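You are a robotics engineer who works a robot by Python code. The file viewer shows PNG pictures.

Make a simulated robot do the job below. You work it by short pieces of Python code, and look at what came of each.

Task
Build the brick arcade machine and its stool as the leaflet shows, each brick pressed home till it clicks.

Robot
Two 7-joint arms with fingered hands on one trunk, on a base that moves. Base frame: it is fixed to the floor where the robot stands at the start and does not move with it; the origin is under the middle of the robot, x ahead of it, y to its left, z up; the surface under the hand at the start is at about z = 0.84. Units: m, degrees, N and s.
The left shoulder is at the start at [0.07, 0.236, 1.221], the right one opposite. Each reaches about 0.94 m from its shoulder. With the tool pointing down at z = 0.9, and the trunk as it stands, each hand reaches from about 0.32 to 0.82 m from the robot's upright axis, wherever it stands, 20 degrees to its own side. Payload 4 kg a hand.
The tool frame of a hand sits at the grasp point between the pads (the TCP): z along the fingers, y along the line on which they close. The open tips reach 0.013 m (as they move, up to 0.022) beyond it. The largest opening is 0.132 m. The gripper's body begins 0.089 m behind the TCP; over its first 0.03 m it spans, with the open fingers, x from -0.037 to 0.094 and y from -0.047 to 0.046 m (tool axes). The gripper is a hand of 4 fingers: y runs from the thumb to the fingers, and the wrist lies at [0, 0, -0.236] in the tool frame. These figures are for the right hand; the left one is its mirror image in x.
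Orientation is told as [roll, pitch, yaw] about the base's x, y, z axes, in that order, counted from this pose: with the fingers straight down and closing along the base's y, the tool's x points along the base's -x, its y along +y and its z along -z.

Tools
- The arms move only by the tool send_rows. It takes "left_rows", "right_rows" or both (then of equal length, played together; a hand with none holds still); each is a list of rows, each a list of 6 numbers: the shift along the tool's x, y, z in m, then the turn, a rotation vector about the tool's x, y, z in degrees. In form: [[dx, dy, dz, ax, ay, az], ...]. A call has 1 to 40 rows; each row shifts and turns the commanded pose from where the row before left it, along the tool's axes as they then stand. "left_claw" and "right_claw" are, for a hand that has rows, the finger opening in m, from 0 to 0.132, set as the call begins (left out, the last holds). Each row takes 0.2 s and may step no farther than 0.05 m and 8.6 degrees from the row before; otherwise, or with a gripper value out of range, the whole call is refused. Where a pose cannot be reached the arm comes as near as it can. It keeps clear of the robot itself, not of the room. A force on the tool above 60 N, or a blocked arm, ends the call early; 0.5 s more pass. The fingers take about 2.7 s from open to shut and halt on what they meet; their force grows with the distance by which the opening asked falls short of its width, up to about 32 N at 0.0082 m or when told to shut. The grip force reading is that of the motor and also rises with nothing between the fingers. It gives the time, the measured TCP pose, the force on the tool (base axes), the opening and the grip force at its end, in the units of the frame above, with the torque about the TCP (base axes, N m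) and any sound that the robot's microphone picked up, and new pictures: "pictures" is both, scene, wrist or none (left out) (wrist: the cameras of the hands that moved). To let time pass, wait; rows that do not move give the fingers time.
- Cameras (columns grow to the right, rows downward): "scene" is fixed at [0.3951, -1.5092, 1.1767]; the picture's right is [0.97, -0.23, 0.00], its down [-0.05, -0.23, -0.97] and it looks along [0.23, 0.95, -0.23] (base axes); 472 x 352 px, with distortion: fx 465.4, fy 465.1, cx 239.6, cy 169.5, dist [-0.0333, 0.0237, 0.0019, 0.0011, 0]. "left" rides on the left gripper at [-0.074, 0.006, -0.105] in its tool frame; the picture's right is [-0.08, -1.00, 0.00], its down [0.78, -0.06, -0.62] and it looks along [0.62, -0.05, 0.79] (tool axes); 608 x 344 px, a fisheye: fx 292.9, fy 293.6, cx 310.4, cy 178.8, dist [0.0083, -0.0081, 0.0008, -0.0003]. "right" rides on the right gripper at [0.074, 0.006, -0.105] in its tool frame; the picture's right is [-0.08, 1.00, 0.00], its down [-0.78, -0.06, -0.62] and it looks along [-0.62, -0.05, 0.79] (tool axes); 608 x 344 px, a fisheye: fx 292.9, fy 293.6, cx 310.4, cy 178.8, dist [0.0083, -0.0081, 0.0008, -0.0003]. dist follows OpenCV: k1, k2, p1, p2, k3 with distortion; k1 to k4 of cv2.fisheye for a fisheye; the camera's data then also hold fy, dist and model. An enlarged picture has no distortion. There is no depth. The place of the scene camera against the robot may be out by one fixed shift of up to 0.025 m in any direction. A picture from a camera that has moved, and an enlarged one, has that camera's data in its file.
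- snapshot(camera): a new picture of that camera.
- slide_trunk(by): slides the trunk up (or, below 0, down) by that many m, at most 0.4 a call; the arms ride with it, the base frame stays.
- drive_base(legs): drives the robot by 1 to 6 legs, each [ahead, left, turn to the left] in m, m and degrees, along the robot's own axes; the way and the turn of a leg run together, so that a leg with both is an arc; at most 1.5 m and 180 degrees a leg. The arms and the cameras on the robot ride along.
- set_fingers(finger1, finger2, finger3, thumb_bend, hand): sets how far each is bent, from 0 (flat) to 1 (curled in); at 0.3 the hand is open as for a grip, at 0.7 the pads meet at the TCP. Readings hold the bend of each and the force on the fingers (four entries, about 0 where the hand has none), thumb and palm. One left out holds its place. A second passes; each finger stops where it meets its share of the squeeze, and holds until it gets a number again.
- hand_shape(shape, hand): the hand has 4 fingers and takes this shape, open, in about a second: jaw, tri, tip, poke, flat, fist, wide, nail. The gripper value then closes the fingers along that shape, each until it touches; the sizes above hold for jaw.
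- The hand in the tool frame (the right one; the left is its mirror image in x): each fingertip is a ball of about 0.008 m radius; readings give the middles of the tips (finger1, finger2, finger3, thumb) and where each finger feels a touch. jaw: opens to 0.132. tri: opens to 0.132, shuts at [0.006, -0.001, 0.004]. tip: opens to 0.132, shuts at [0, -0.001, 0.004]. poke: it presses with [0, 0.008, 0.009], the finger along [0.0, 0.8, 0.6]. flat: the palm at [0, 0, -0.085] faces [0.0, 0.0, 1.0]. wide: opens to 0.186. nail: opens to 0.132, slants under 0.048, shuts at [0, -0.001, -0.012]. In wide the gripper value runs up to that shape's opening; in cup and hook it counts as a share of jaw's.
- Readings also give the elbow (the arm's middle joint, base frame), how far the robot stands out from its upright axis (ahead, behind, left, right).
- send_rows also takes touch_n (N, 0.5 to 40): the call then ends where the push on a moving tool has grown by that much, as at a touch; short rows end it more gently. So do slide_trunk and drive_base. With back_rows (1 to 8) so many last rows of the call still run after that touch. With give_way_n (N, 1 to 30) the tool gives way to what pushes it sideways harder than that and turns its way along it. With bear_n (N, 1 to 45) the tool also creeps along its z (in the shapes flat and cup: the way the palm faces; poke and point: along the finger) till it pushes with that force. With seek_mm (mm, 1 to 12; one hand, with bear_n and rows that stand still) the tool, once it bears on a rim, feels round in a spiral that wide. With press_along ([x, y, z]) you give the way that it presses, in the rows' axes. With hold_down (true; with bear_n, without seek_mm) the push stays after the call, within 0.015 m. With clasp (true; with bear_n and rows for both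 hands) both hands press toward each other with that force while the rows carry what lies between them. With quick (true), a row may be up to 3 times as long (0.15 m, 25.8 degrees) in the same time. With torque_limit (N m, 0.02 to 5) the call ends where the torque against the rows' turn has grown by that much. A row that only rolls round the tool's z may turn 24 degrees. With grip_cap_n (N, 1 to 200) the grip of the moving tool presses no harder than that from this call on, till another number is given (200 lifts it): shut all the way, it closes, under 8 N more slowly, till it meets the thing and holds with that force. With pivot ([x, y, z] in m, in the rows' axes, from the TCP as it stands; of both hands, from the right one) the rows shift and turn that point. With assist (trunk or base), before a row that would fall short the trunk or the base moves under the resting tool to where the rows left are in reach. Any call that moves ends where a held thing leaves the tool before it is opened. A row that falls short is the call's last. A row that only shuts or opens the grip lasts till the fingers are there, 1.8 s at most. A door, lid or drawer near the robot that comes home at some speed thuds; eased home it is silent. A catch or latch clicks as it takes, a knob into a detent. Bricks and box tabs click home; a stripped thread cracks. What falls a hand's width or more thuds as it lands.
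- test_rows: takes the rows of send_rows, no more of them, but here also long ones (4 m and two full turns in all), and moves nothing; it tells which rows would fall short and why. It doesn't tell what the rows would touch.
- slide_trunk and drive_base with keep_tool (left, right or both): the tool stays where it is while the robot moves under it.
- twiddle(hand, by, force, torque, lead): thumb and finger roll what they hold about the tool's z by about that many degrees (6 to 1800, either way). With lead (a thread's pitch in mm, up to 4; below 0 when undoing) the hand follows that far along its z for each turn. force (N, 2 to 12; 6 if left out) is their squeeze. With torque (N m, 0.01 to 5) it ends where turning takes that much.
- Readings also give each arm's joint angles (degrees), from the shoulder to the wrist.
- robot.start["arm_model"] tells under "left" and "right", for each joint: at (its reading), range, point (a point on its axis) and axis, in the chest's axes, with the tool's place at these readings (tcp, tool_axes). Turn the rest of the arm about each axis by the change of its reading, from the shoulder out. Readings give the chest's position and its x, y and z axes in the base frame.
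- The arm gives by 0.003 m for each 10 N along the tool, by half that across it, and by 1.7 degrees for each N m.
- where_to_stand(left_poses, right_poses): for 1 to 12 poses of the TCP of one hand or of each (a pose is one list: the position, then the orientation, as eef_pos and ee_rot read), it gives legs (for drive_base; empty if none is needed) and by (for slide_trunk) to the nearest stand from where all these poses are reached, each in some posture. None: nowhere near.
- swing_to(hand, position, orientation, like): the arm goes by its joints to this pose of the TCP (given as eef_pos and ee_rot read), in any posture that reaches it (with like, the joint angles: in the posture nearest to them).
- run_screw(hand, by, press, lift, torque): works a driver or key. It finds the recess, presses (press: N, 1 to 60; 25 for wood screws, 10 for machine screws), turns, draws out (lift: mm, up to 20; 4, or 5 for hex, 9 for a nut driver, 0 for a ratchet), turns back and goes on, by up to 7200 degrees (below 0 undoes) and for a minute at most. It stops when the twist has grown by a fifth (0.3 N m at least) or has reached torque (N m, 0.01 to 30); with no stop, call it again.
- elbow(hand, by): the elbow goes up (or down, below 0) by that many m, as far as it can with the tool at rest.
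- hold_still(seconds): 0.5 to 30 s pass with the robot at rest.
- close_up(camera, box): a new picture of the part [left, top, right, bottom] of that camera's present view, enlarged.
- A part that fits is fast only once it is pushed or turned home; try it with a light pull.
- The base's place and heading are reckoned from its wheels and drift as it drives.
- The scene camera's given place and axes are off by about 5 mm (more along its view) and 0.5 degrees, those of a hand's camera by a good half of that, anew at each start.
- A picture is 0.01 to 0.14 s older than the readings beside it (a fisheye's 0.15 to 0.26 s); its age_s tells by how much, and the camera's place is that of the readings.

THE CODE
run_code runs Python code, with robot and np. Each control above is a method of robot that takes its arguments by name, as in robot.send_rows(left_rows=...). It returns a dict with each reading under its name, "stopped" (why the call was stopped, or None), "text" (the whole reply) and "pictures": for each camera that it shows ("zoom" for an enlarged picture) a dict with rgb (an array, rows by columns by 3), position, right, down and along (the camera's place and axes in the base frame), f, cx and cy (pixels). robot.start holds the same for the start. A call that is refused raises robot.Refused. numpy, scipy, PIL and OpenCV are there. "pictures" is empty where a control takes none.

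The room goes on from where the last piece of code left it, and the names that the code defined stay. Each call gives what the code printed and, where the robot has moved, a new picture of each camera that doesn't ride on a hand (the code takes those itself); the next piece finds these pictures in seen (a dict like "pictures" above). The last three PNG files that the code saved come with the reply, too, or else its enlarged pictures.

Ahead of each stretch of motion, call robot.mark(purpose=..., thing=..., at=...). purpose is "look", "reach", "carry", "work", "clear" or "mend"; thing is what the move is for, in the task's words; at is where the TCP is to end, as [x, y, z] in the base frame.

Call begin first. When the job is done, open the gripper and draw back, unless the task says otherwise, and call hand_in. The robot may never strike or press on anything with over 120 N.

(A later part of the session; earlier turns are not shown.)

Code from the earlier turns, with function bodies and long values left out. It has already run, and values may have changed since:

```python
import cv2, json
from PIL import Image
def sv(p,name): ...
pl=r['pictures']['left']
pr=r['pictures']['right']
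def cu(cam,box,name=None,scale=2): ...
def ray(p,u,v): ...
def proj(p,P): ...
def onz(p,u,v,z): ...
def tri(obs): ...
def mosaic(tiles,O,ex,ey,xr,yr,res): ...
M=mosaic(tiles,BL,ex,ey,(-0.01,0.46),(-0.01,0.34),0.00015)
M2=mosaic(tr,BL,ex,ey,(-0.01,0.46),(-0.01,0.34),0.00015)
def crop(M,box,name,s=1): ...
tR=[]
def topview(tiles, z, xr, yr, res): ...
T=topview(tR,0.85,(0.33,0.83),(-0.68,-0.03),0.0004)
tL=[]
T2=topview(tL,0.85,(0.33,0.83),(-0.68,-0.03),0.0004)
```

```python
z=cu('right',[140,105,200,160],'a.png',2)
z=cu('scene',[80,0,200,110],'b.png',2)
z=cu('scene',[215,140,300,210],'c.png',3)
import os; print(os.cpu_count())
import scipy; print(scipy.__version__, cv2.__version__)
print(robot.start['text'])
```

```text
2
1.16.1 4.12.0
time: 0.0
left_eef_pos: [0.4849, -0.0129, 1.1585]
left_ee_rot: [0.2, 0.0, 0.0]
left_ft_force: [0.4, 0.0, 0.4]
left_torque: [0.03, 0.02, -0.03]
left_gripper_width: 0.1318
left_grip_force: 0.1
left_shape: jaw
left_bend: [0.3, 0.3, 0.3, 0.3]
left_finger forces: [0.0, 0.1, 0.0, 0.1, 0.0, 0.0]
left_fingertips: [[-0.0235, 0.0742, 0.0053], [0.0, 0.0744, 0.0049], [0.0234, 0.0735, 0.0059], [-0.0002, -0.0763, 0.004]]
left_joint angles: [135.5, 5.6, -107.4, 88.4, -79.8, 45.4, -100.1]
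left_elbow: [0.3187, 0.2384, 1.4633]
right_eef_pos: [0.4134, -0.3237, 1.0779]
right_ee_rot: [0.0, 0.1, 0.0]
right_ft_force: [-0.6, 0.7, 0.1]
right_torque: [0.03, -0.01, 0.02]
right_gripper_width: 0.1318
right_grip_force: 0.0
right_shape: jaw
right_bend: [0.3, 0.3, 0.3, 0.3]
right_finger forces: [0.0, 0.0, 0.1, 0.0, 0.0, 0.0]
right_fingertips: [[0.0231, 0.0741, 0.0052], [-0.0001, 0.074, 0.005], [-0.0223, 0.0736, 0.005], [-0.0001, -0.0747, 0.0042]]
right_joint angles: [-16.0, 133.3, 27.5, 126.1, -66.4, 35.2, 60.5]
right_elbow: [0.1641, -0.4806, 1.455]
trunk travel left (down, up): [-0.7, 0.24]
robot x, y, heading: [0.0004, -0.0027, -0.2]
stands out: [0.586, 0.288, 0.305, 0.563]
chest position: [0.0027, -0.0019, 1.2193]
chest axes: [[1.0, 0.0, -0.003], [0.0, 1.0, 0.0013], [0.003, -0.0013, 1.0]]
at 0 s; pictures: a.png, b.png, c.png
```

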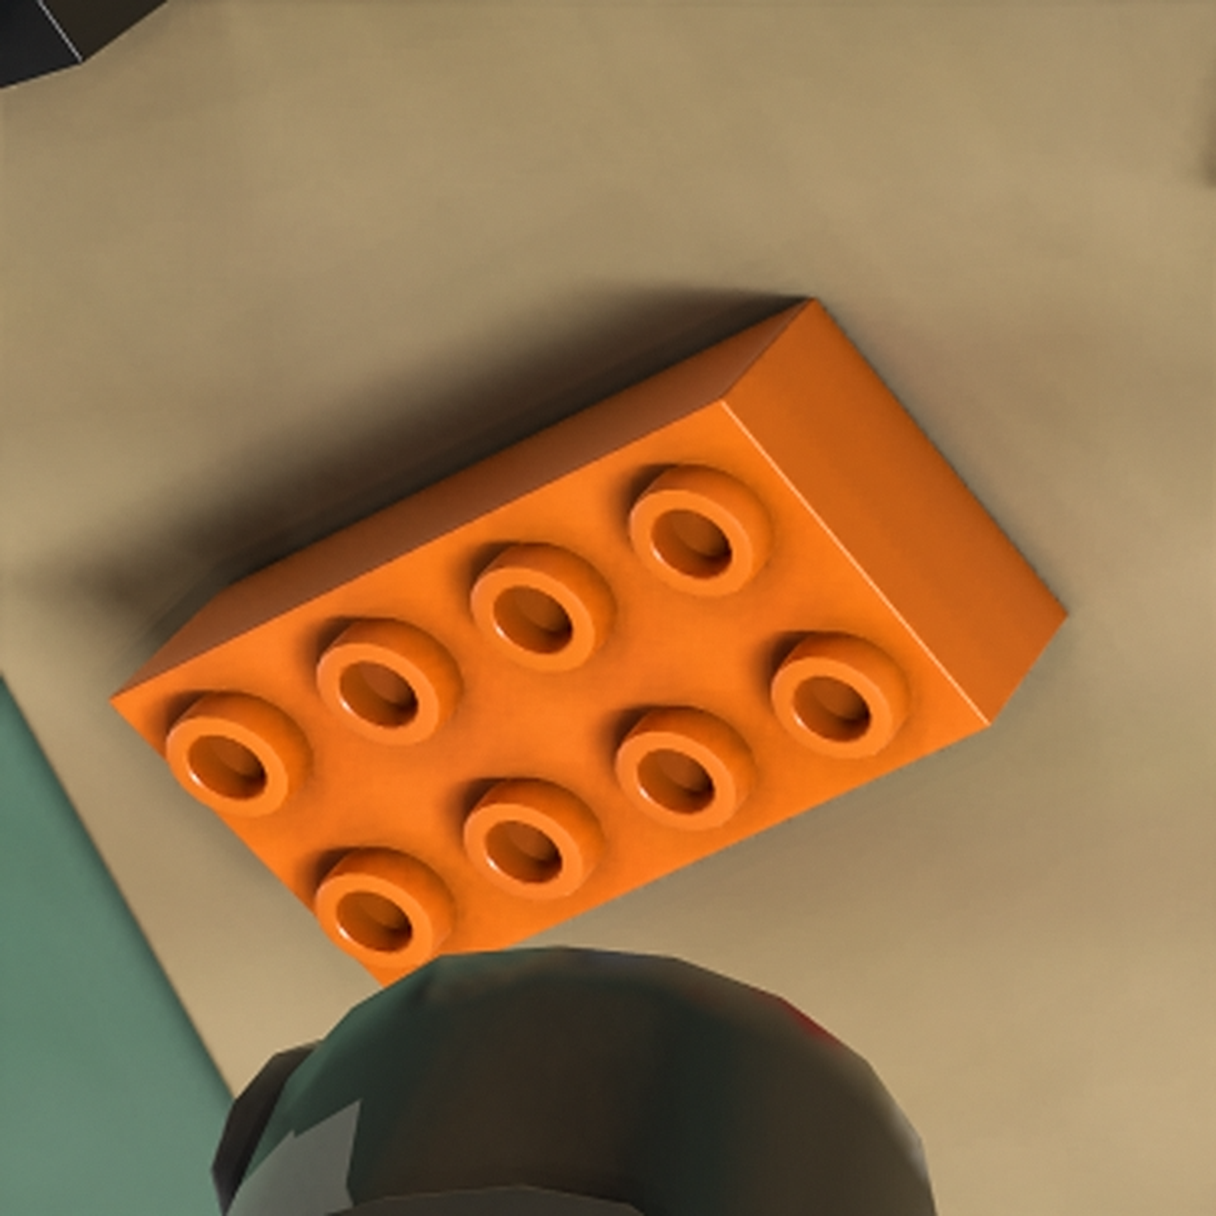

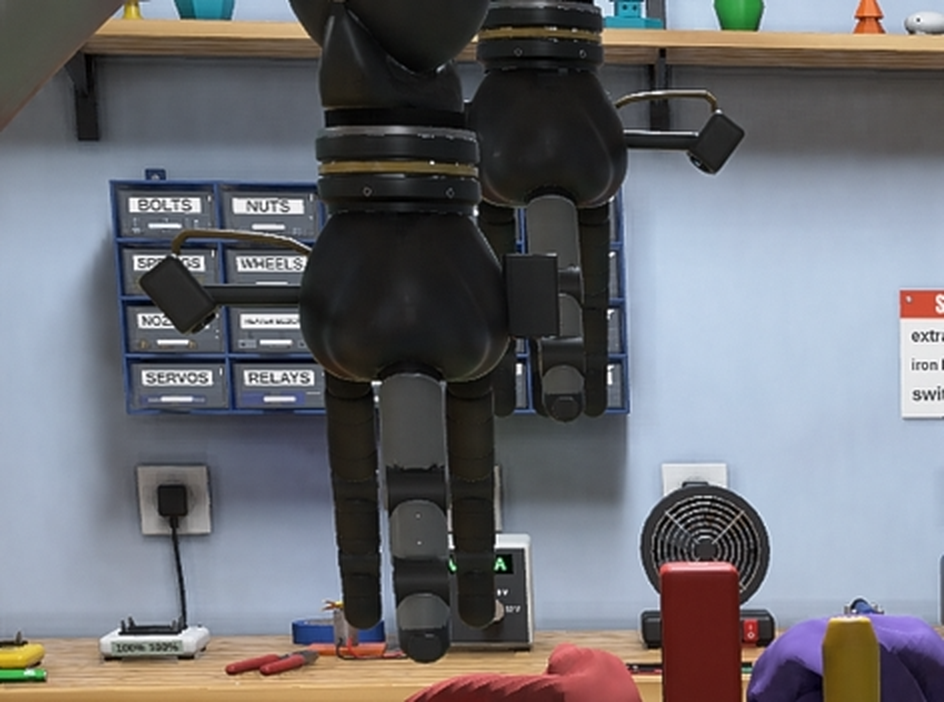

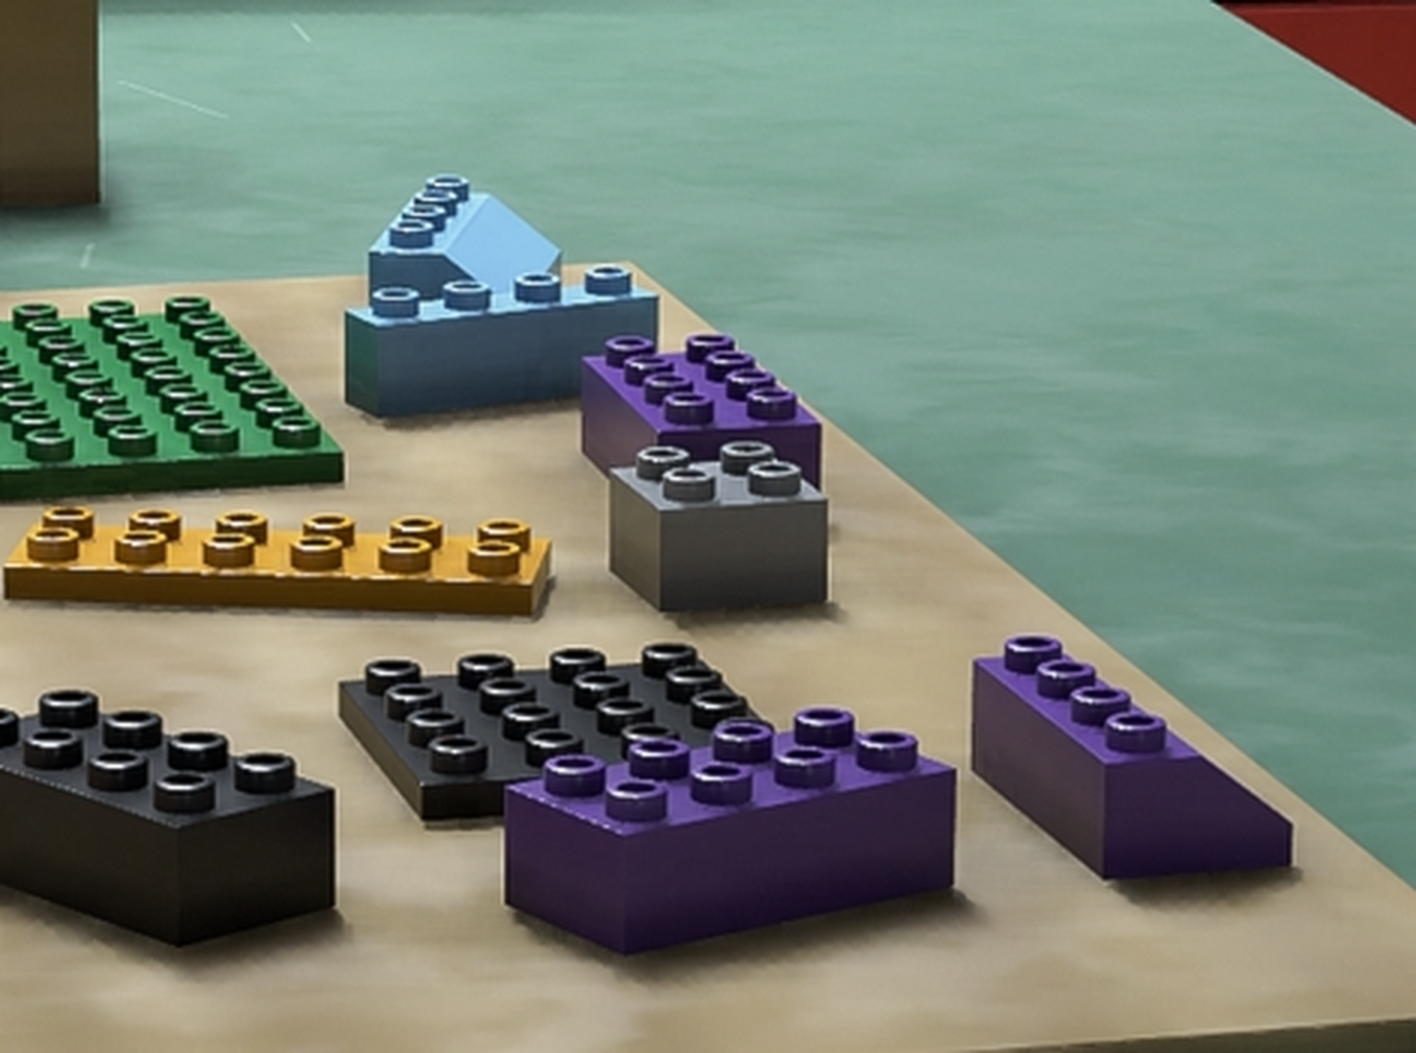

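```python
from scipy.spatial.transform import Rotation as Rot
from scipy.ndimage import map_coordinates
from scipy.optimize import least_squares
np.set_printoptions(precision=4,suppress=True,linewidth=160)
G=dict(p=0.016,gap=0.0002,hp=0.0064,sh=0.0036,ro=0.0048,ri=0.0030,lip=0.005)
def T_(R=np.eye(3),t=(0,0,0)):
    T=np.eye(4);T[:3,:3]=R;T[:3,3]=t;return T
def Rz(a): return Rot.from_euler('z',a,degrees=True).as_matrix()
def pose(x,y,z,yaw): return T_(Rz(yaw),(x,y,z))
def ap(T,P): return np.asarray(P)@T[:3,:3].T+T[:3,3]
def desc(T):
    e=Rot.from_matrix(T[:3,:3]).as_euler('xyz',degrees=True); return "xyz(mm) %s rpy %s"%(np.round(T[:3,3]*1000,2),np.round(e,2))
class Part:
    def __init__(s,nx,ny,hp,kind='box',sd=0):
        s.nx,s.ny,s.hp,s.kind,s.sd=nx,ny,hp,kind,sd; s.build()
    def build(s):
        p=G['p']; a=s.nx*p/2-G['gap']; b=s.ny*p/2-G['gap']; h=s.hp*G['hp']; s.a,s.b,s.h=a,b,h
        st=[((i-(s.nx-1)/2)*p,(j-(s.ny-1)/2)*p) for i in range(s.nx) for j in range(s.ny)]
        if s.kind=='tile': st=[]
        if s.kind=='slope': st=[q for q in st if q[0]*s.sd<0]
        s.studs=np.array(st).reshape(-1,2)
        P=[];Tn=[];K=[]
        def line(A,B):
            A=np.array(A);B=np.array(B);L=np.linalg.norm(B-A);n=max(2,int(L/0.0012))
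            for u in np.linspace(0.0008/L,1-0.0008/L,n): P.append(A+(B-A)*u);Tn.append((B-A)/L);K.append(0)
        def circ(c,r,n,k):
            for t in np.arange(n)*2*np.pi/n:
                P.append(np.array(c)+r*np.array([np.cos(t),np.sin(t),0]));Tn.append(np.array([-np.sin(t),np.cos(t),0]));K.append(k)
        s.planes=None
        if s.kind=='round':
            circ((0,0,0),a,48,0);circ((0,0,h),a,48,0)
        else:
            prof=[(-a,0),(a,0),(a,h),(-a,h)]
            if s.kind=='slope':
                prof=[(-a,0),(a,0),(a,G['lip']),(0,h),(-a,h)]
                if s.sd<0: prof=[(-x,z) for x,z in prof][::-1]
            pl=[(0,1,0,b),(0,-1,0,b)]
            for i,(x,z) in enumerate(prof):
                x2,z2=prof[(i+1)%len(prof)]
                line((x,-b,z),(x,b,z));line((x,b,z),(x2,b,z2));line((x,-b,z),(x2,-b,z2))
                n=np.array([z2-z,0,-(x2-x)]);n/=np.linalg.norm(n);pl.append((*n,n[0]*x+n[2]*z))
            s.planes=np.array(pl)
        ns=20 if len(st)<30 else 10
        for x,y in st:
            circ((x,y,h+G['sh']),G['ro'],ns,1);circ((x,y,h+G['sh']),G['ri'],ns,2)
        s.P=np.array(P);s.T=np.array(Tn);s.K=np.array(K)
    def blocks(s,C,P,eps=0.00015):
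        D=C-P
        def cyl(cx,cy,r,z0,z1):
            ox=P[:,0,None]-cx;oy=P[:,1,None]-cy;dx=D[:,0,None];dy=D[:,1,None]
            A=dx*dx+dy*dy+1e-18;B=ox*dx+oy*dy;Cc=ox*ox+oy*oy-r*r;ds=B*B-A*Cc
            sq=np.sqrt(np.maximum(ds,0));t0=(-B-sq)/A;t1=(-B+sq)/A
            dz=np.where(abs(D[:,2,None])<1e-12,1e-12,D[:,2,None])
            za=(z0-P[:,2,None])/dz;zb=(z1-P[:,2,None])/dz
            lo=np.maximum(np.maximum(t0,np.minimum(za,zb)),0);hi=np.minimum(np.minimum(t1,np.maximum(za,zb)),1)
            return ((ds>0)&(hi>lo)).any(1)
        if s.planes is None: hit=cyl(np.zeros(1),np.zeros(1),s.a-eps,eps,s.h-eps)
        else:
            n=s.planes[:,:3];d=s.planes[:,3]-eps
            num=d-P@n.T;den=D@n.T;den=np.where(abs(den)<1e-12,1e-12,den);t=num/den
            lo=np.maximum(np.where(den<0,t,-1e9).max(1),0);hi=np.minimum(np.where(den>0,t,1e9).min(1),1);hit=hi>lo
        if len(s.studs): hit|=cyl(s.studs[:,0],s.studs[:,1],G['ro']-eps,s.h,s.h+G['sh']-eps)
        return hit
    def samples(s,Cl):
        if s.kind!='round': return s.P,s.T,s.K
        d=Cl[:2];L=np.linalg.norm(d);al=np.arccos(min(1,s.a/L));b=np.arctan2(d[1],d[0])
        P=[np.array([s.a*np.cos(b+g*al),s.a*np.sin(b+g*al),z]) for g in(1,-1) for z in np.linspace(0.001,s.h-0.001,16)]
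        return np.r_[s.P,P],np.r_[s.T,np.tile([0,0,1.],(32,1))],np.r_[s.K,np.zeros(32,int)]
def visible(items,pic,occ=(),caps=()):
    # items: list of (part,T) in the frame of pic
    C=pic['position'];out=[]
    for part,T in items:
        P,Tn,K=part.samples(ap(np.linalg.inv(T),C));W=ap(T,P);Wt=Tn@T[:3,:3].T
        uv=proj(pic,W);h,w=pic['rgb'].shape[:2]
        ok=(uv[:,0]>4)&(uv[:,0]<w-5)&(uv[:,1]>4)&(uv[:,1]<h-5)&((W-C)@pic['along']>0.01)
        for q,Tq in list(items)+list(occ):
            if not ok.any(): break
            Ti=np.linalg.inv(Tq);i=np.where(ok)[0];ok[i]=~q.blocks(ap(Ti,C),ap(Ti,W[i]))
        for c,r in caps:
            D=W-C;L=np.linalg.norm(D,axis=1);D=D/L[:,None];t=np.clip(D@(c-C),0,L)
            ok&=np.linalg.norm(C+D*t[:,None]-c,axis=1)>r
        out.append((W[ok],Wt[ok],K[ok]))
    return [np.concatenate([o[i] for o in out]) for i in range(3)]
def grads(pic):
    if '_g' not in pic:
        im=np.sqrt(pic['rgb'].astype(np.float32)+8)*16
        im=cv2.GaussianBlur(im,(0,0),0.9)
        pic['_g']=(cv2.Sobel(im,cv2.CV_32F,1,0)/8,cv2.Sobel(im,cv2.CV_32F,0,1)/8)
    return pic['_g']
def match(pic,W,Wt,rad):
    uv=proj(pic,W);t=proj(pic,W+Wt*1e-4)-uv;t/=np.linalg.norm(t,axis=1,keepdims=True)+1e-12;n=np.c_[-t[:,1],t[:,0]]
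    s=np.arange(-rad,rad+.01,0.5);Q=(uv[:,None]+n[:,None]*s[None,:,None]).astype(np.float32)
    gx,gy=[cv2.remap(g,Q[...,0],Q[...,1],cv2.INTER_LINEAR) for g in grads(pic)]
    gn=np.linalg.norm(gx*n[:,None,0,None]+gy*n[:,None,1,None],axis=2);gt=np.linalg.norm(gx*t[:,None,0,None]+gy*t[:,None,1,None],axis=2)
    pk=np.zeros_like(gn,bool);pk[:,1:-1]=(gn[:,1:-1]>=gn[:,:-2])&(gn[:,1:-1]>gn[:,2:])
    sc=np.sqrt(np.maximum(gn-1.5*gt,0))*np.exp(-0.5*(s/(rad*0.6))**2)*pk*(gn>2.0)
    i=sc.argmax(1);r=np.arange(len(i));ok=sc[r,i]>0;i=np.clip(i,1,len(s)-2)
    a,b,c=gn[r,i-1],gn[r,i],gn[r,i+1];off=s[i]+0.5*np.clip(0.5*(a-c)/np.minimum(a-2*b+c,-1e-6),-1,1)
    return uv+n*off[:,None],n,ok,np.clip(b/10,0.15,1)
def dT(x,c):
    R=Rot.from_rotvec(x[3:]).as_matrix();return T_(R,c-R@c+x[:3])
def fit(items,pics,dof=(0,1,2,3,4,5),occ=(),caps=(),rads=(2.0,1.2,0.8,0.5,0.4,0.3),wk=(1,0.5,1),prior=None):
    # returns correction D (world) so that D@T fits; rads in mm
    D=np.eye(4);dof=list(dof);c0=np.mean([ap(T,[0,0,p.h]) for p,T in items],0)
    for rmm in rads:
        it=[(p,D@T) for p,T in items];c=ap(D,c0);J=[];R=[];Wg=[];tot=0
        for pic in pics:
            W,Wt,K=visible(it,pic,occ,caps)
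            if len(W)<5: continue
            sc=pic['f']/np.median((W-pic['position'])@pic['along'])/1000
            q,n,ok,w=match(pic,W,Wt,max(2.0,round(rmm*sc*2)/2));tot+=len(W)
            W,q,n,w,K=W[ok],q[ok],n[ok],w[ok],K[ok];uv=proj(pic,W)
            Jp=[]
            for k in dof:
                x=np.zeros(6);x[k]=1e-5;Jp.append(((proj(pic,ap(dT(x,c),W))-uv)*n).sum(1)/1e-5/sc)
            J.append(np.array(Jp).T);R.append(((q-uv)*n).sum(1)/sc);Wg.append(w*np.array(wk)[K])
        J=np.concatenate(J);R=np.concatenate(R);Wg=np.concatenate(Wg);x=np.zeros(len(dof))
        for _ in range(12):
            e=R-J@x;w=Wg/(1+(e/(max(rmm*0.3,0.1)))**2)**2
            H=J.T@(J*w[:,None]);x=np.linalg.solve(H+np.diag([1e4 if k<3 else 10 for k in dof]),J.T@(w*R))
        xx=np.zeros(6);xx[dof]=x;D=dT(xx,c)@D
    return D,dict(n=tot,inl=round(float((abs(e)<0.2).sum()/tot),2),med=round(float(np.median(abs(e))),3))
def overlay(items,pic,occ=(),caps=(),s=2,col=(255,0,255)):
    im=cv2.resize(pic['rgb'],None,fx=s,fy=s,interpolation=cv2.INTER_CUBIC)
    W,_,_=visible(items,pic,occ,caps)
    for u,v in proj(pic,W): cv2.circle(im,(int(((u+.5)*s-.5)*16),int(((v+.5)*s-.5)*16)),18,col,-1,cv2.LINE_AA,4)
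    return im
def boxfor(base,items,m=0.004):
    W=np.concatenate([ap(T,p.P) for p,T in items]);uv=proj(base,W);h,w=base['rgb'].shape[:2]
    pad=m*base['f']/np.linalg.norm(W.mean(0)-base['position'])
    lo=uv.min(0)-pad;hi=uv.max(0)+pad
    return [int(np.clip(lo[0],0,w-12)),int(np.clip(lo[1],0,h-12)),int(np.clip(hi[0]+1,12,w)),int(np.clip(hi[1]+1,12,h))]
BP=Part(10,8,1)
TB=pose(0.6125,-0.169,0.8435,0)
zR=cu('right',boxfor(pr,[(BP,TB)])); zL=cu('left',boxfor(pl,[(BP,TB)]))
for z,nm in((zR,'a.png'),(zL,'b.png')):
    D,info=fit([(BP,TB)],[z],dof=(0,1,2,5),rads=(4,3,2,1.2,.8));D2,info=fit([(BP,D@TB)],[z]);print(desc(D@TB),desc(D2@D@TB),info)
    Image.fromarray(overlay([(BP,D2@D@TB)],z)).save(nm)
```

```text
xyz(mm) [ 615.01 -166.71  838.07] rpy [ 0.    0.   -0.46] xyz(mm) [ 614.85 -166.75  838.27] rpy [-0.11  0.08 -0.51] {'n': 2304, 'inl': 0.21, 'med': 0.161}
xyz(mm) [ 614.08 -169.03  848.1 ] rpy [ 0.   0.  -0.6] xyz(mm) [ 614.13 -169.03  848.36] rpy [-0.06 -0.32 -0.57] {'n': 1063, 'inl': 0.71, 'med': 0.091}
at 0 s; pictures: a.png, b.png
```

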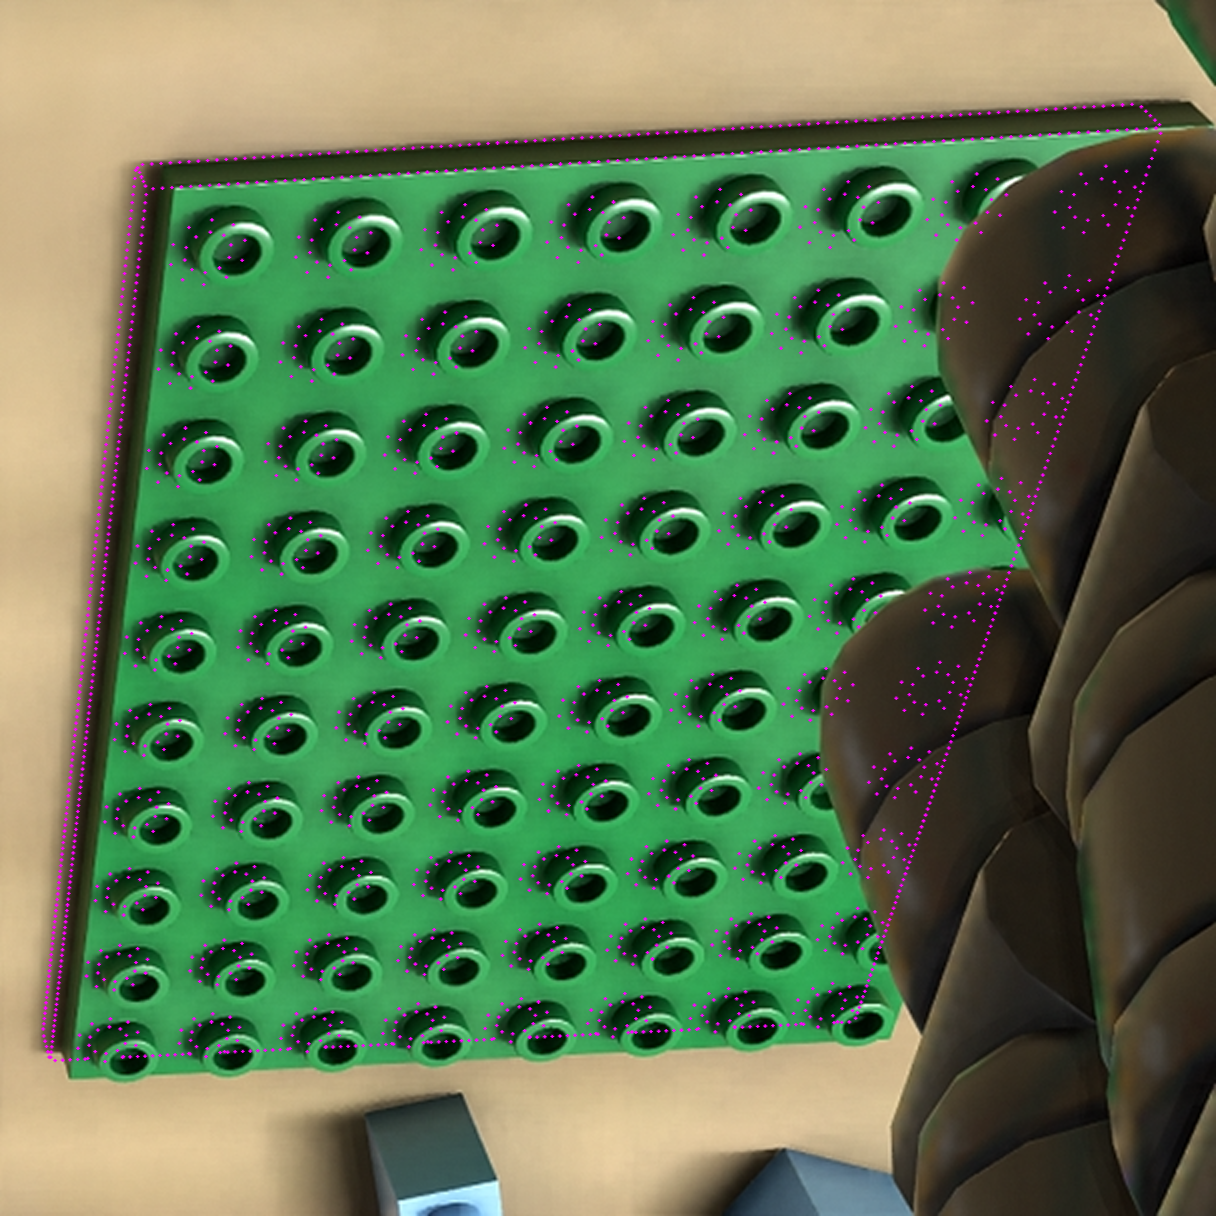

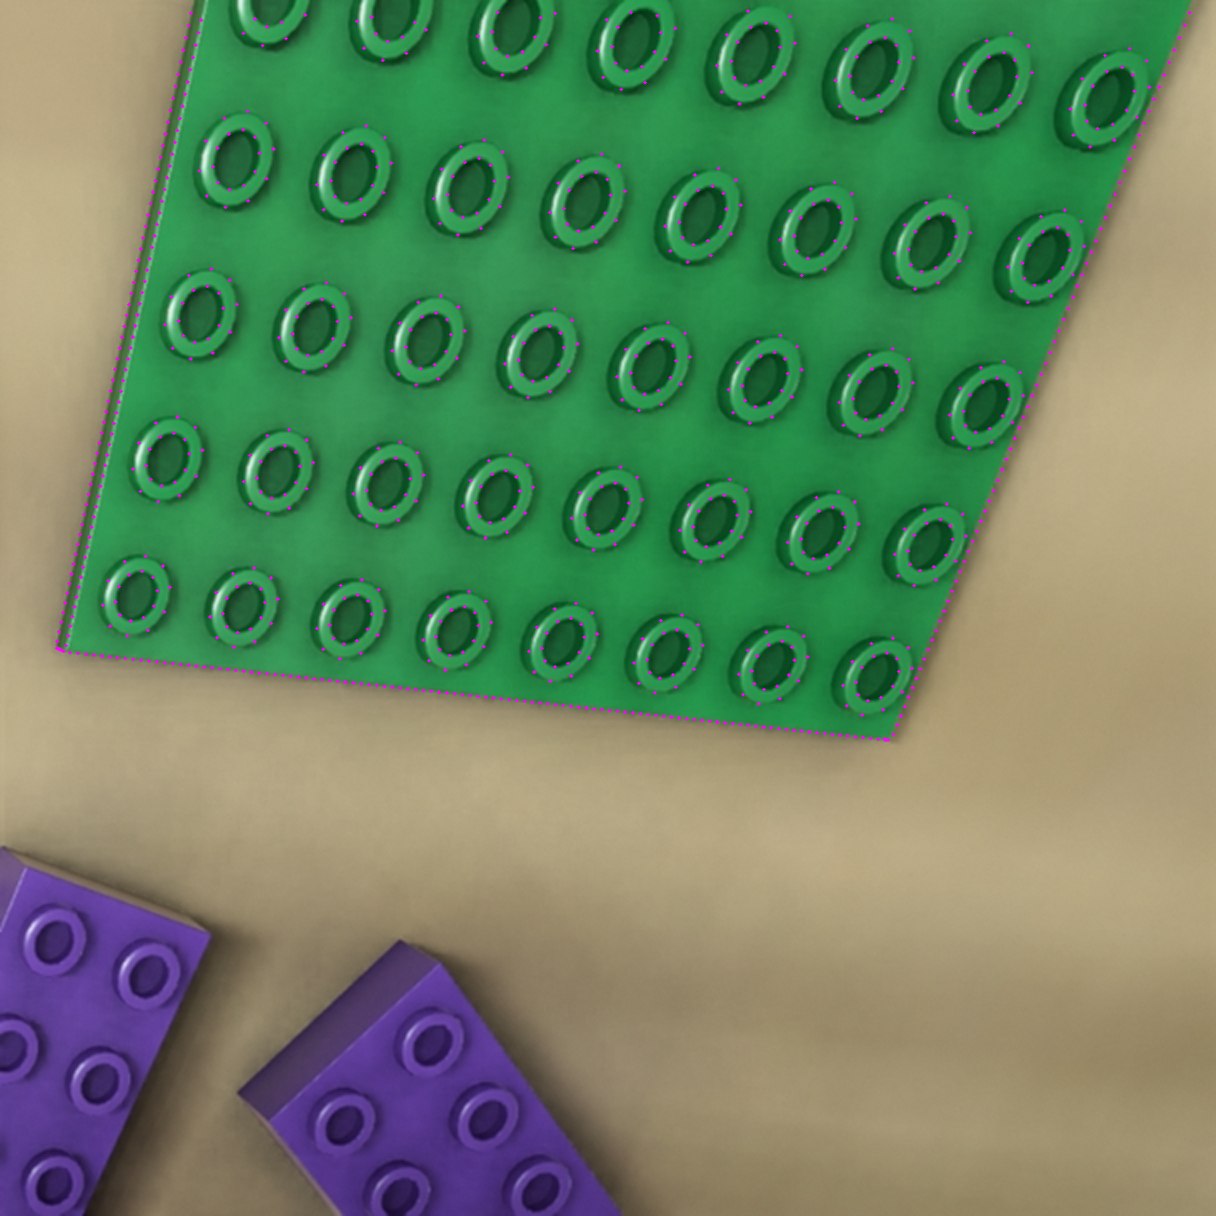

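```python
import itertools,time
def coarse(items,pic,rng=(4,4,0,3),step=(0.6,0.6,1,1.5),occ=(),caps=(),axes=(0,1,2,5),nmax=500,frame=np.eye(3)):
    W,Wt,K=visible(items,pic,occ,caps)
    i=np.random.RandomState(0).permutation(len(W))[:nmax];W,Wt,K=W[i],Wt[i],K[i]
    c=np.mean([ap(T,[0,0,p.h]) for p,T in items],0)
    uv=proj(pic,W);t=proj(pic,W+Wt*1e-4)-uv;t/=np.linalg.norm(t,axis=1,keepdims=True)+1e-12;n=np.c_[-t[:,1],t[:,0]]
    sc=pic['f']/np.median((W-pic['position'])@pic['along'])/1000
    gx,gy=grads(pic);nb=8;maps=[]
    for k in range(nb):
        a=k*np.pi/nb;gn=np.linalg.norm(gx*np.cos(a)+gy*np.sin(a),axis=2);gt=np.linalg.norm(-gx*np.sin(a)+gy*np.cos(a),axis=2)
        m=np.sqrt(np.clip(gn-1.3*gt-0.5,0,12)).astype(np.float32);maps.append(cv2.GaussianBlur(m,(0,0),max(0.6,0.35*step[0]*sc)))
    maps=np.array(maps);b=np.round(np.arctan2(n[:,1],n[:,0])/np.pi*nb).astype(int)%nb
    B=[];J=[]
    for k in axes:
        x=np.zeros(6);v=frame[:,k%3]
        if k<3:x[:3]=v*1e-3
        else:x[3:]=v*np.pi/180
        B.append(x);J.append(proj(pic,ap(dT(x,c),W))-uv)
    J=np.array(J,np.float32);B=np.array(B)
    X=np.array(list(itertools.product(*[np.arange(-int(r/s),int(r/s)+1)*s for r,s in zip(rng,step)])),np.float32)
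    h,w=gx.shape[:2];S=[]
    for k in range(0,len(X),2000):
        Q=uv[None].astype(np.float32)+np.tensordot(X[k:k+2000],J,1)
        S.append(maps[b[None],np.clip(Q[...,1]+.5,0,h-1).astype(int),np.clip(Q[...,0]+.5,0,w-1).astype(int)].mean(1))
    S=np.concatenate(S);return dT(X[S.argmax()]@B,c),S.max()
t0=time.time()
D,s=coarse([(BP,TB)],zR,rng=(6,6,6,2),step=(.7,.7,1,1));print(desc(D@TB),s,time.time()-t0)
D2,info=fit([(BP,D@TB)],[zR],rads=(1.2,.8,.5,.4,.3));print(desc(D2@D@TB),info,time.time()-t0)
TBr=D2@D@TB
# loose parts, from the top view (pixel centre of footprint, yaw of local X)
def px(u,v): return 0.83-v*0.0004,-0.03-u*0.0004
PARTS=dict(
 K1=(Part(4,2,3),(1122,573),-63),K2=(Part(4,2,3),(1325,1028),11),
 P1=(Part(2,4,3),(382,898),-38),P2=(Part(2,4,3),(198,895),78),P3=(Part(2,4,3),(548,192),0),P4=(Part(2,4,3),(1187,352),-69),
 Y1=(Part(6,2,1),(685,425),-19),Y2=(Part(6,2,1),(333,1090),80),
 BS=(Part(2,4,3,'slope',-1),(150,208),157),B1=(Part(1,4,3),(342,240),-77),
 RR=(Part(1,1,3,'round'),(972,1113),0),RW=(Part(1,1,3,'round'),(1015,750),0),
 KP=(Part(4,4,1),(983,368),0),OR=(Part(2,4,3),(1240,826),20),PS=(Part(2,4,3,'slope',1),(1122,172),1),
 G1=(Part(2,2,3),(731,235),1),G2=(Part(2,2,3),(1125,1048),5),
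 TW=(Part(2,4,1,'tile'),(870,657),9),TR=(Part(2,2,1,'tile'),(1028,913),-38))
print(len(PARTS))
ZB=0.846
LO={};ims=[];Z0={}
for k,(p,uv,yaw) in PARTS.items():
    T=pose(*px(*uv),ZB,yaw)
    base,cam=(pl,'left') if k in('P2','BS') else (pr,'right')
    z=cu(cam,boxfor(base,[(p,T)],0.008));Z0[k]=z
    D,s=coarse([(p,T)],z,rng=(6,6,0,0 if p.kind=='round' else 6),step=(.6,.6,1,1.5));T=D@T
    D,info=fit([(p,T)],[z],dof=(0,1,2) if p.kind=='round' else (0,1,2,5),rads=(1.2,.8,.8,.5,.4));T=D@T;LO[k]=T
    print(k,desc(T),info)
    ims.append(cv2.resize(overlay([(p,T)],z,s=1),(380,380),interpolation=cv2.INTER_AREA))
ims+= [ims[0]*0]
Image.fromarray(np.vstack([np.hstack(ims[i:i+5]) for i in range(0,20,5)])).save('a.png')
```

```text
xyz(mm) [ 609.7 -165.5  847.5] rpy [0. 0. 0.] 2.1998427 0.8691344261169434
xyz(mm) [ 609.25 -166.08  848.31] rpy [-0.29 -0.01 -0.55] {'n': 2296, 'inl': 0.57, 'med': 0.112} 0.9825670719146729
19
K1 xyz(mm) [ 599.9  -475.49  848.63] rpy [  0.     0.   -61.38] {'n': 602, 'inl': 0.78, 'med': 0.093}
K2 xyz(mm) [ 417.19 -560.17  848.08] rpy [ 0.    0.   11.38] {'n': 582, 'inl': 0.82, 'med': 0.07}
P1 xyz(mm) [ 465.21 -180.38  845.53] rpy [  0.     0.   -38.54] {'n': 556, 'inl': 0.74, 'med': 0.092}
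P2 xyz(mm) [ 474.09 -110.75  847.82] rpy [ 0.    0.   77.34] {'n': 605, 'inl': 0.79, 'med': 0.058}
P3 xyz(mm) [ 753.35 -248.71  848.93] rpy [ 0.    0.   -1.26] {'n': 582, 'inl': 0.58, 'med': 0.115}
P4 xyz(mm) [ 689.34 -503.87  849.06] rpy [  0.     0.   -68.92] {'n': 590, 'inl': 0.69, 'med': 0.143}
Y1 xyz(mm) [ 659.8  -303.75  849.16] rpy [  0.     0.   -20.25] {'n': 803, 'inl': 0.74, 'med': 0.071}
Y2 xyz(mm) [ 394.46 -160.59  844.88] rpy [ 0.    0.   80.18] {'n': 811, 'inl': 0.48, 'med': 0.165}
numpy/_core/fromnumeric.py:3860: RuntimeWarning: Mean of empty slice.
  return _methods._mean(a, axis=axis, dtype=dtype,
numpy/_core/_methods.py:144: RuntimeWarning: invalid value encountered in scalar divide
  ret = ret.dtype.type(ret / rcount)
code11:25: RuntimeWarning: Mean of empty slice.
  S.append(maps[b[None],np.clip(Q[...,1]+.5,0,h-1).astype(int),np.clip(Q[...,0]+.5,0,w-1).astype(int)].mean(1))
numpy/_core/_methods.py:136: RuntimeWarning: invalid value encountered in divide
  ret = um.true_divide(
Traceback (most recent call last):
  File "code11", line 50, in <module>
    D,info=fit([(p,T)],[z],dof=(0,1,2) if p.kind=='round' else (0,1,2,5),rads=(1.2,.8,.8,.5,.4));T=D@T;LO[k]=T
           ~~~^^^^^^^^^^^^^^^^^^^^^^^^^^^^^^^^^^^^^^^^^^^^^^^^^^^^^^^^^^^^^^^^^^^^^^^^^^^^^^^^^^
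  File "code10", line 118, in fit
    J=np.concatenate(J);R=np.concatenate(R);Wg=np.concatenate(Wg);x=np.zeros(len(dof))
ValueError: need at least one array to concatenate
at 0 s; pictures: 072_zoom.png, 073_zoom.png, 074_zoom.png
```

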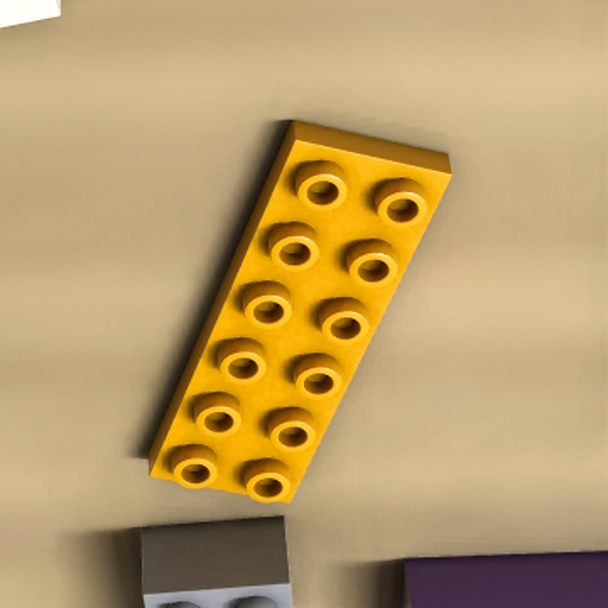

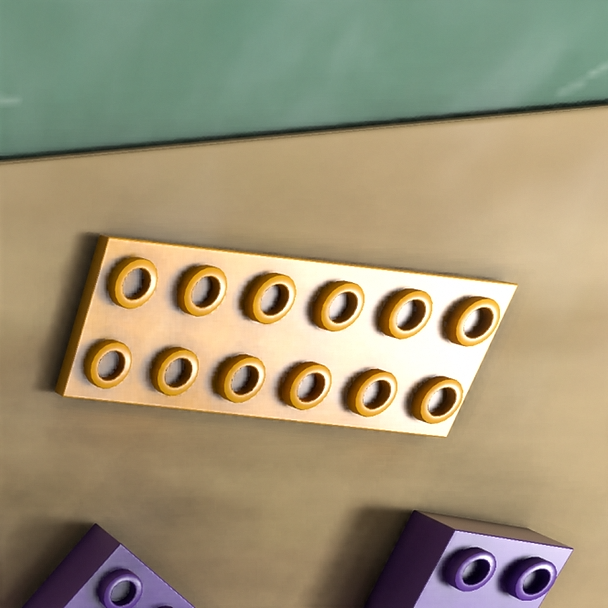

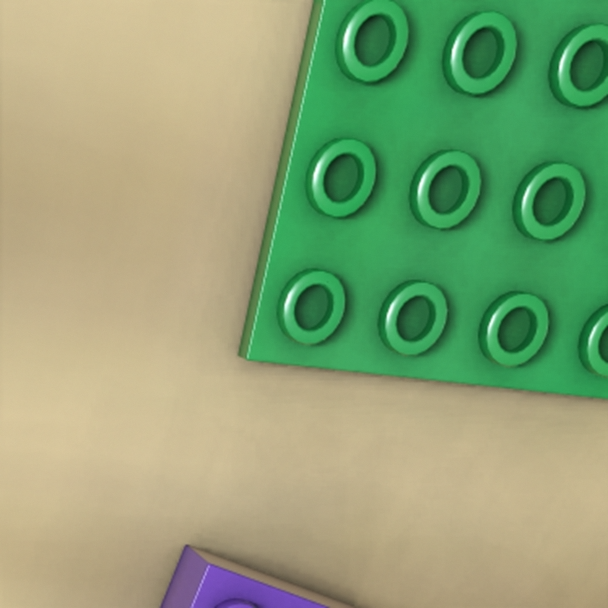

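```python
ZB=0.8475
ims=[]
for k,(p,uv,yaw) in PARTS.items():
    T=pose(*px(*uv),ZB,yaw)
    if k=='BS': z=tL[0]
    elif k in Z0: z=Z0[k]
    else: z=cu('right',boxfor(pr,[(p,T)],0.008))
    Z0[k]=z
    D,s=coarse([(p,T)],z,rng=(6,6,0,0 if p.kind=='round' else 6),step=(.6,.6,1,1.5));T=D@T
    D,info=fit([(p,T)],[z],dof=(0,1,2) if p.kind=='round' else (0,1,2,5),rads=(1.2,.8,.8,.5,.4));T=D@T;LO[k]=T
    print(k,desc(T),info)
    ims.append(cv2.resize(overlay([(p,T)],z,s=1),(380,380),interpolation=cv2.INTER_AREA))
ims+= [ims[0]*0]
Image.fromarray(np.vstack([np.hstack(ims[i:i+5]) for i in range(0,20,5)])).save('a.png')
def score_geom(keys):
    tot=[]
    for k in keys:
        p=PARTS[k][0];p.build();D,info=fit([(p,LO[k])],[Z0[k]],dof=(0,1,2,5),rads=(.8,.5,.5));tot.append((info['inl'],info['med'],(D@LO[k])[2,3]*1000))
    return np.mean(tot,0)
keys=['K1','K2','P1','P3','P4','Y1','OR','G1','G2','KP','B1']
for name,vals in dict(sh=[.003,.0032,.0034,.0036,.0038,.004],gap=[0,.0001,.0002,.0003],ri=[.0027,.0028,.0029,.003,.0031],ro=[.0045,.0046,.0047,.0048],hp=[.0063,.0064,.0065]).items():
    res=[]
    for v in vals: G[name]=v;res.append(score_geom(keys))
    print(name,[(v,np.round(r,3).tolist()) for v,r in zip(vals,res)]);G[name]=vals[int(np.argmin([r[1] for r in res]))]
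print(G)
```

```text
K1 xyz(mm) [ 599.89 -475.49  848.63] rpy [  0.     0.   -61.39] {'n': 602, 'inl': 0.78, 'med': 0.094}
K2 xyz(mm) [ 417.19 -560.17  848.08] rpy [ 0.    0.   11.38] {'n': 582, 'inl': 0.82, 'med': 0.07}
P1 xyz(mm) [ 465.21 -180.38  845.53] rpy [  0.     0.   -38.54] {'n': 556, 'inl': 0.74, 'med': 0.092}
P2 xyz(mm) [ 474.09 -110.75  847.82] rpy [ 0.    0.   77.34] {'n': 605, 'inl': 0.79, 'med': 0.058}
P3 xyz(mm) [ 753.34 -248.71  848.94] rpy [ 0.    0.   -1.26] {'n': 582, 'inl': 0.58, 'med': 0.114}
P4 xyz(mm) [ 689.33 -503.86  849.07] rpy [  0.     0.   -68.92] {'n': 590, 'inl': 0.69, 'med': 0.143}
Y1 xyz(mm) [ 659.81 -303.75  849.16] rpy [  0.     0.   -20.26] {'n': 803, 'inl': 0.74, 'med': 0.072}
Y2 xyz(mm) [ 394.46 -160.59  844.88] rpy [ 0.    0.   80.18] {'n': 811, 'inl': 0.48, 'med': 0.164}
Traceback (most recent call last):
  File "code12", line 11, in <module>
    D,info=fit([(p,T)],[z],dof=(0,1,2) if p.kind=='round' else (0,1,2,5),rads=(1.2,.8,.8,.5,.4));T=D@T;LO[k]=T
           ~~~^^^^^^^^^^^^^^^^^^^^^^^^^^^^^^^^^^^^^^^^^^^^^^^^^^^^^^^^^^^^^^^^^^^^^^^^^^^^^^^^^^
  File "code10", line 118, in fit
    J=np.concatenate(J);R=np.concatenate(R);Wg=np.concatenate(Wg);x=np.zeros(len(dof))
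ValueError: need at least one array to concatenate
at 0 s; pictures: none, as the robot has not moved
```

```python
p,uv,yaw=PARTS['BS'];T=pose(*px(*uv),ZB,yaw)
cnt=[len(visible([(p,T)],t)[0]) for t in tL];print(cnt, [ (t['f'],t['cx'],t['cy']) for t in tL])
Z0['BS']=tL[int(np.argmax(cnt))]
ims=[]
for k,(p,uv,yaw) in PARTS.items():
    T=pose(*px(*uv),ZB,yaw)
    z=Z0[k] if k in Z0 else cu('right',boxfor(pr,[(p,T)],0.008))
    Z0[k]=z
    D,s=coarse([(p,T)],z,rng=(6,6,0,0 if p.kind=='round' else 6),step=(.6,.6,1,1.5));T=D@T
    D,info=fit([(p,T)],[z],dof=(0,1,2) if p.kind=='round' else (0,1,2,5),rads=(1.2,.8,.8,.5,.4));T=D@T;LO[k]=T
    print(k,desc(T),info)
    ims.append(cv2.resize(overlay([(p,T)],z,s=1),(380,380),interpolation=cv2.INTER_AREA))
ims+= [ims[0]*0]
Image.fromarray(np.vstack([np.hstack(ims[i:i+5]) for i in range(0,20,5)])).save('a.png')
def score_geom(keys):
    tot=[]
    for k in keys:
        p=PARTS[k][0];p.build();D,info=fit([(p,LO[k])],[Z0[k]],dof=(0,1,2,5),rads=(.8,.5,.5));tot.append((info['inl'],info['med'],(D@LO[k])[2,3]*1000))
    return np.mean(tot,0)
keys=['K1','K2','P1','P3','P4','Y1','OR','G1','G2','KP','B1']
for name,vals in dict(sh=[.003,.0032,.0034,.0036,.0038,.004],gap=[0,.0001,.0002,.0003],ri=[.0027,.0028,.0029,.003,.0031],ro=[.0045,.0046,.0047,.0048],hp=[.0063,.0064,.0065]).items():
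    res=[]
    for v in vals: G[name]=v;res.append(score_geom(keys))
    print(name,[(v,np.round(r,3).tolist()) for v,r in zip(vals,res)]);G[name]=vals[int(np.argmin([r[1] for r in res]))]
print(G)
```

```text
[0, 0, 0, 0, 421, 0] [(1291.2, -40.6, 962.6), (1441.6, -47.2, 622.6), (923.9, -316.8, 838.5), (1095.7, -366.8, 579.2), (332.6, -105.4, 713.0), (637.7, -447.8, 512.6)]
K1 xyz(mm) [ 599.89 -475.49  848.63] rpy [  0.     0.   -61.39] {'n': 602, 'inl': 0.78, 'med': 0.094}
K2 xyz(mm) [ 417.19 -560.17  848.08] rpy [ 0.    0.   11.38] {'n': 582, 'inl': 0.82, 'med': 0.07}
P1 xyz(mm) [ 465.21 -180.38  845.53] rpy [  0.     0.   -38.54] {'n': 556, 'inl': 0.74, 'med': 0.092}
P2 xyz(mm) [ 474.09 -110.75  847.82] rpy [ 0.    0.   77.34] {'n': 605, 'inl': 0.79, 'med': 0.058}
P3 xyz(mm) [ 753.34 -248.71  848.94] rpy [ 0.    0.   -1.26] {'n': 582, 'inl': 0.58, 'med': 0.114}
P4 xyz(mm) [ 689.33 -503.86  849.07] rpy [  0.     0.   -68.92] {'n': 590, 'inl': 0.69, 'med': 0.143}
Y1 xyz(mm) [ 659.81 -303.75  849.16] rpy [  0.     0.   -20.26] {'n': 803, 'inl': 0.74, 'med': 0.072}
Y2 xyz(mm) [ 394.46 -160.59  844.88] rpy [ 0.    0.   80.18] {'n': 811, 'inl': 0.48, 'med': 0.164}
BS xyz(mm) [751.37 -89.96 849.66] rpy [  0.     0.   157.41] {'n': 402, 'inl': 0.54, 'med': 0.123}
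B1 xyz(mm) [ 738.97 -164.25  845.79] rpy [  0.     0.   -76.69] {'n': 402, 'inl': 0.79, 'med': 0.064}
RR xyz(mm) [ 384.21 -419.16  846.33] rpy [0. 0. 0.] {'n': 146, 'inl': 0.93, 'med': 0.064}
RW xyz(mm) [ 531.04 -436.2   847.5 ] rpy [0. 0. 0.] {'n': 146, 'inl': 0.71, 'med': 0.047}
KP xyz(mm) [ 684.59 -423.    848.  ] rpy [ 0.    0.   -0.28] {'n': 956, 'inl': 0.74, 'med': 0.096}
OR xyz(mm) [ 500.3  -526.17  848.7 ] rpy [ 0.    0.   20.02] {'n': 605, 'inl': 0.78, 'med': 0.087}
PS xyz(mm) [ 764.32 -478.1   847.73] rpy [0.   0.   1.61] {'n': 404, 'inl': 0.6, 'med': 0.123}
G1 xyz(mm) [ 736.41 -321.69  849.5 ] rpy [0.   0.   2.15] {'n': 355, 'inl': 0.66, 'med': 0.113}
G2 xyz(mm) [ 410.92 -481.16  846.92] rpy [0.   0.   5.71] {'n': 365, 'inl': 0.85, 'med': 0.049}
TW xyz(mm) [ 568.54 -377.19  847.15] rpy [0.   0.   9.39] {'n': 252, 'inl': 0.9, 'med': 0.042}
TR xyz(mm) [ 465.2  -441.36  847.2 ] rpy [  0.     0.   -36.94] {'n': 172, 'inl': 0.98, 'med': 0.043}
sh [(0.003, [0.61, 0.093, 847.785]), (0.0032, [0.682, 0.099, 848.95]), (0.0034, [0.725, 0.095, 848.438]), (0.0036, [0.75, 0.096, 848.014]), (0.0038, [0.787, 0.087, 847.122]), (0.004, [0.833, 0.081, 846.859])]
gap [(0, [0.739, 0.1, 844.435]), (0.0001, [0.775, 0.091, 845.636]), (0.0002, [0.833, 0.081, 846.859]), (0.0003, [0.849, 0.079, 848.006])]
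ri [(0.0027, [0.727, 0.094, 848.083]), (0.0028, [0.805, 0.084, 848.064]), (0.0029, [0.854, 0.071, 848.135]), (0.003, [0.849, 0.079, 848.006]), (0.0031, [0.744, 0.091, 847.904])]
ro [(0.0045, [0.874, 0.069, 848.233]), (0.0046, [0.895, 0.056, 848.211]), (0.0047, [0.894, 0.062, 848.153]), (0.0048, [0.854, 0.071, 848.135])]
hp [(0.0063, [0.893, 0.055, 849.065]), (0.0064, [0.895, 0.056, 848.211]), (0.0065, [0.865, 0.061, 847.753])]
{'p': 0.016, 'gap': 0.0003, 'hp': 0.0063, 'sh': 0.004, 'ro': 0.0046, 'ri': 0.0029, 'lip': 0.005}
at 0 s; pictures: a.png
```

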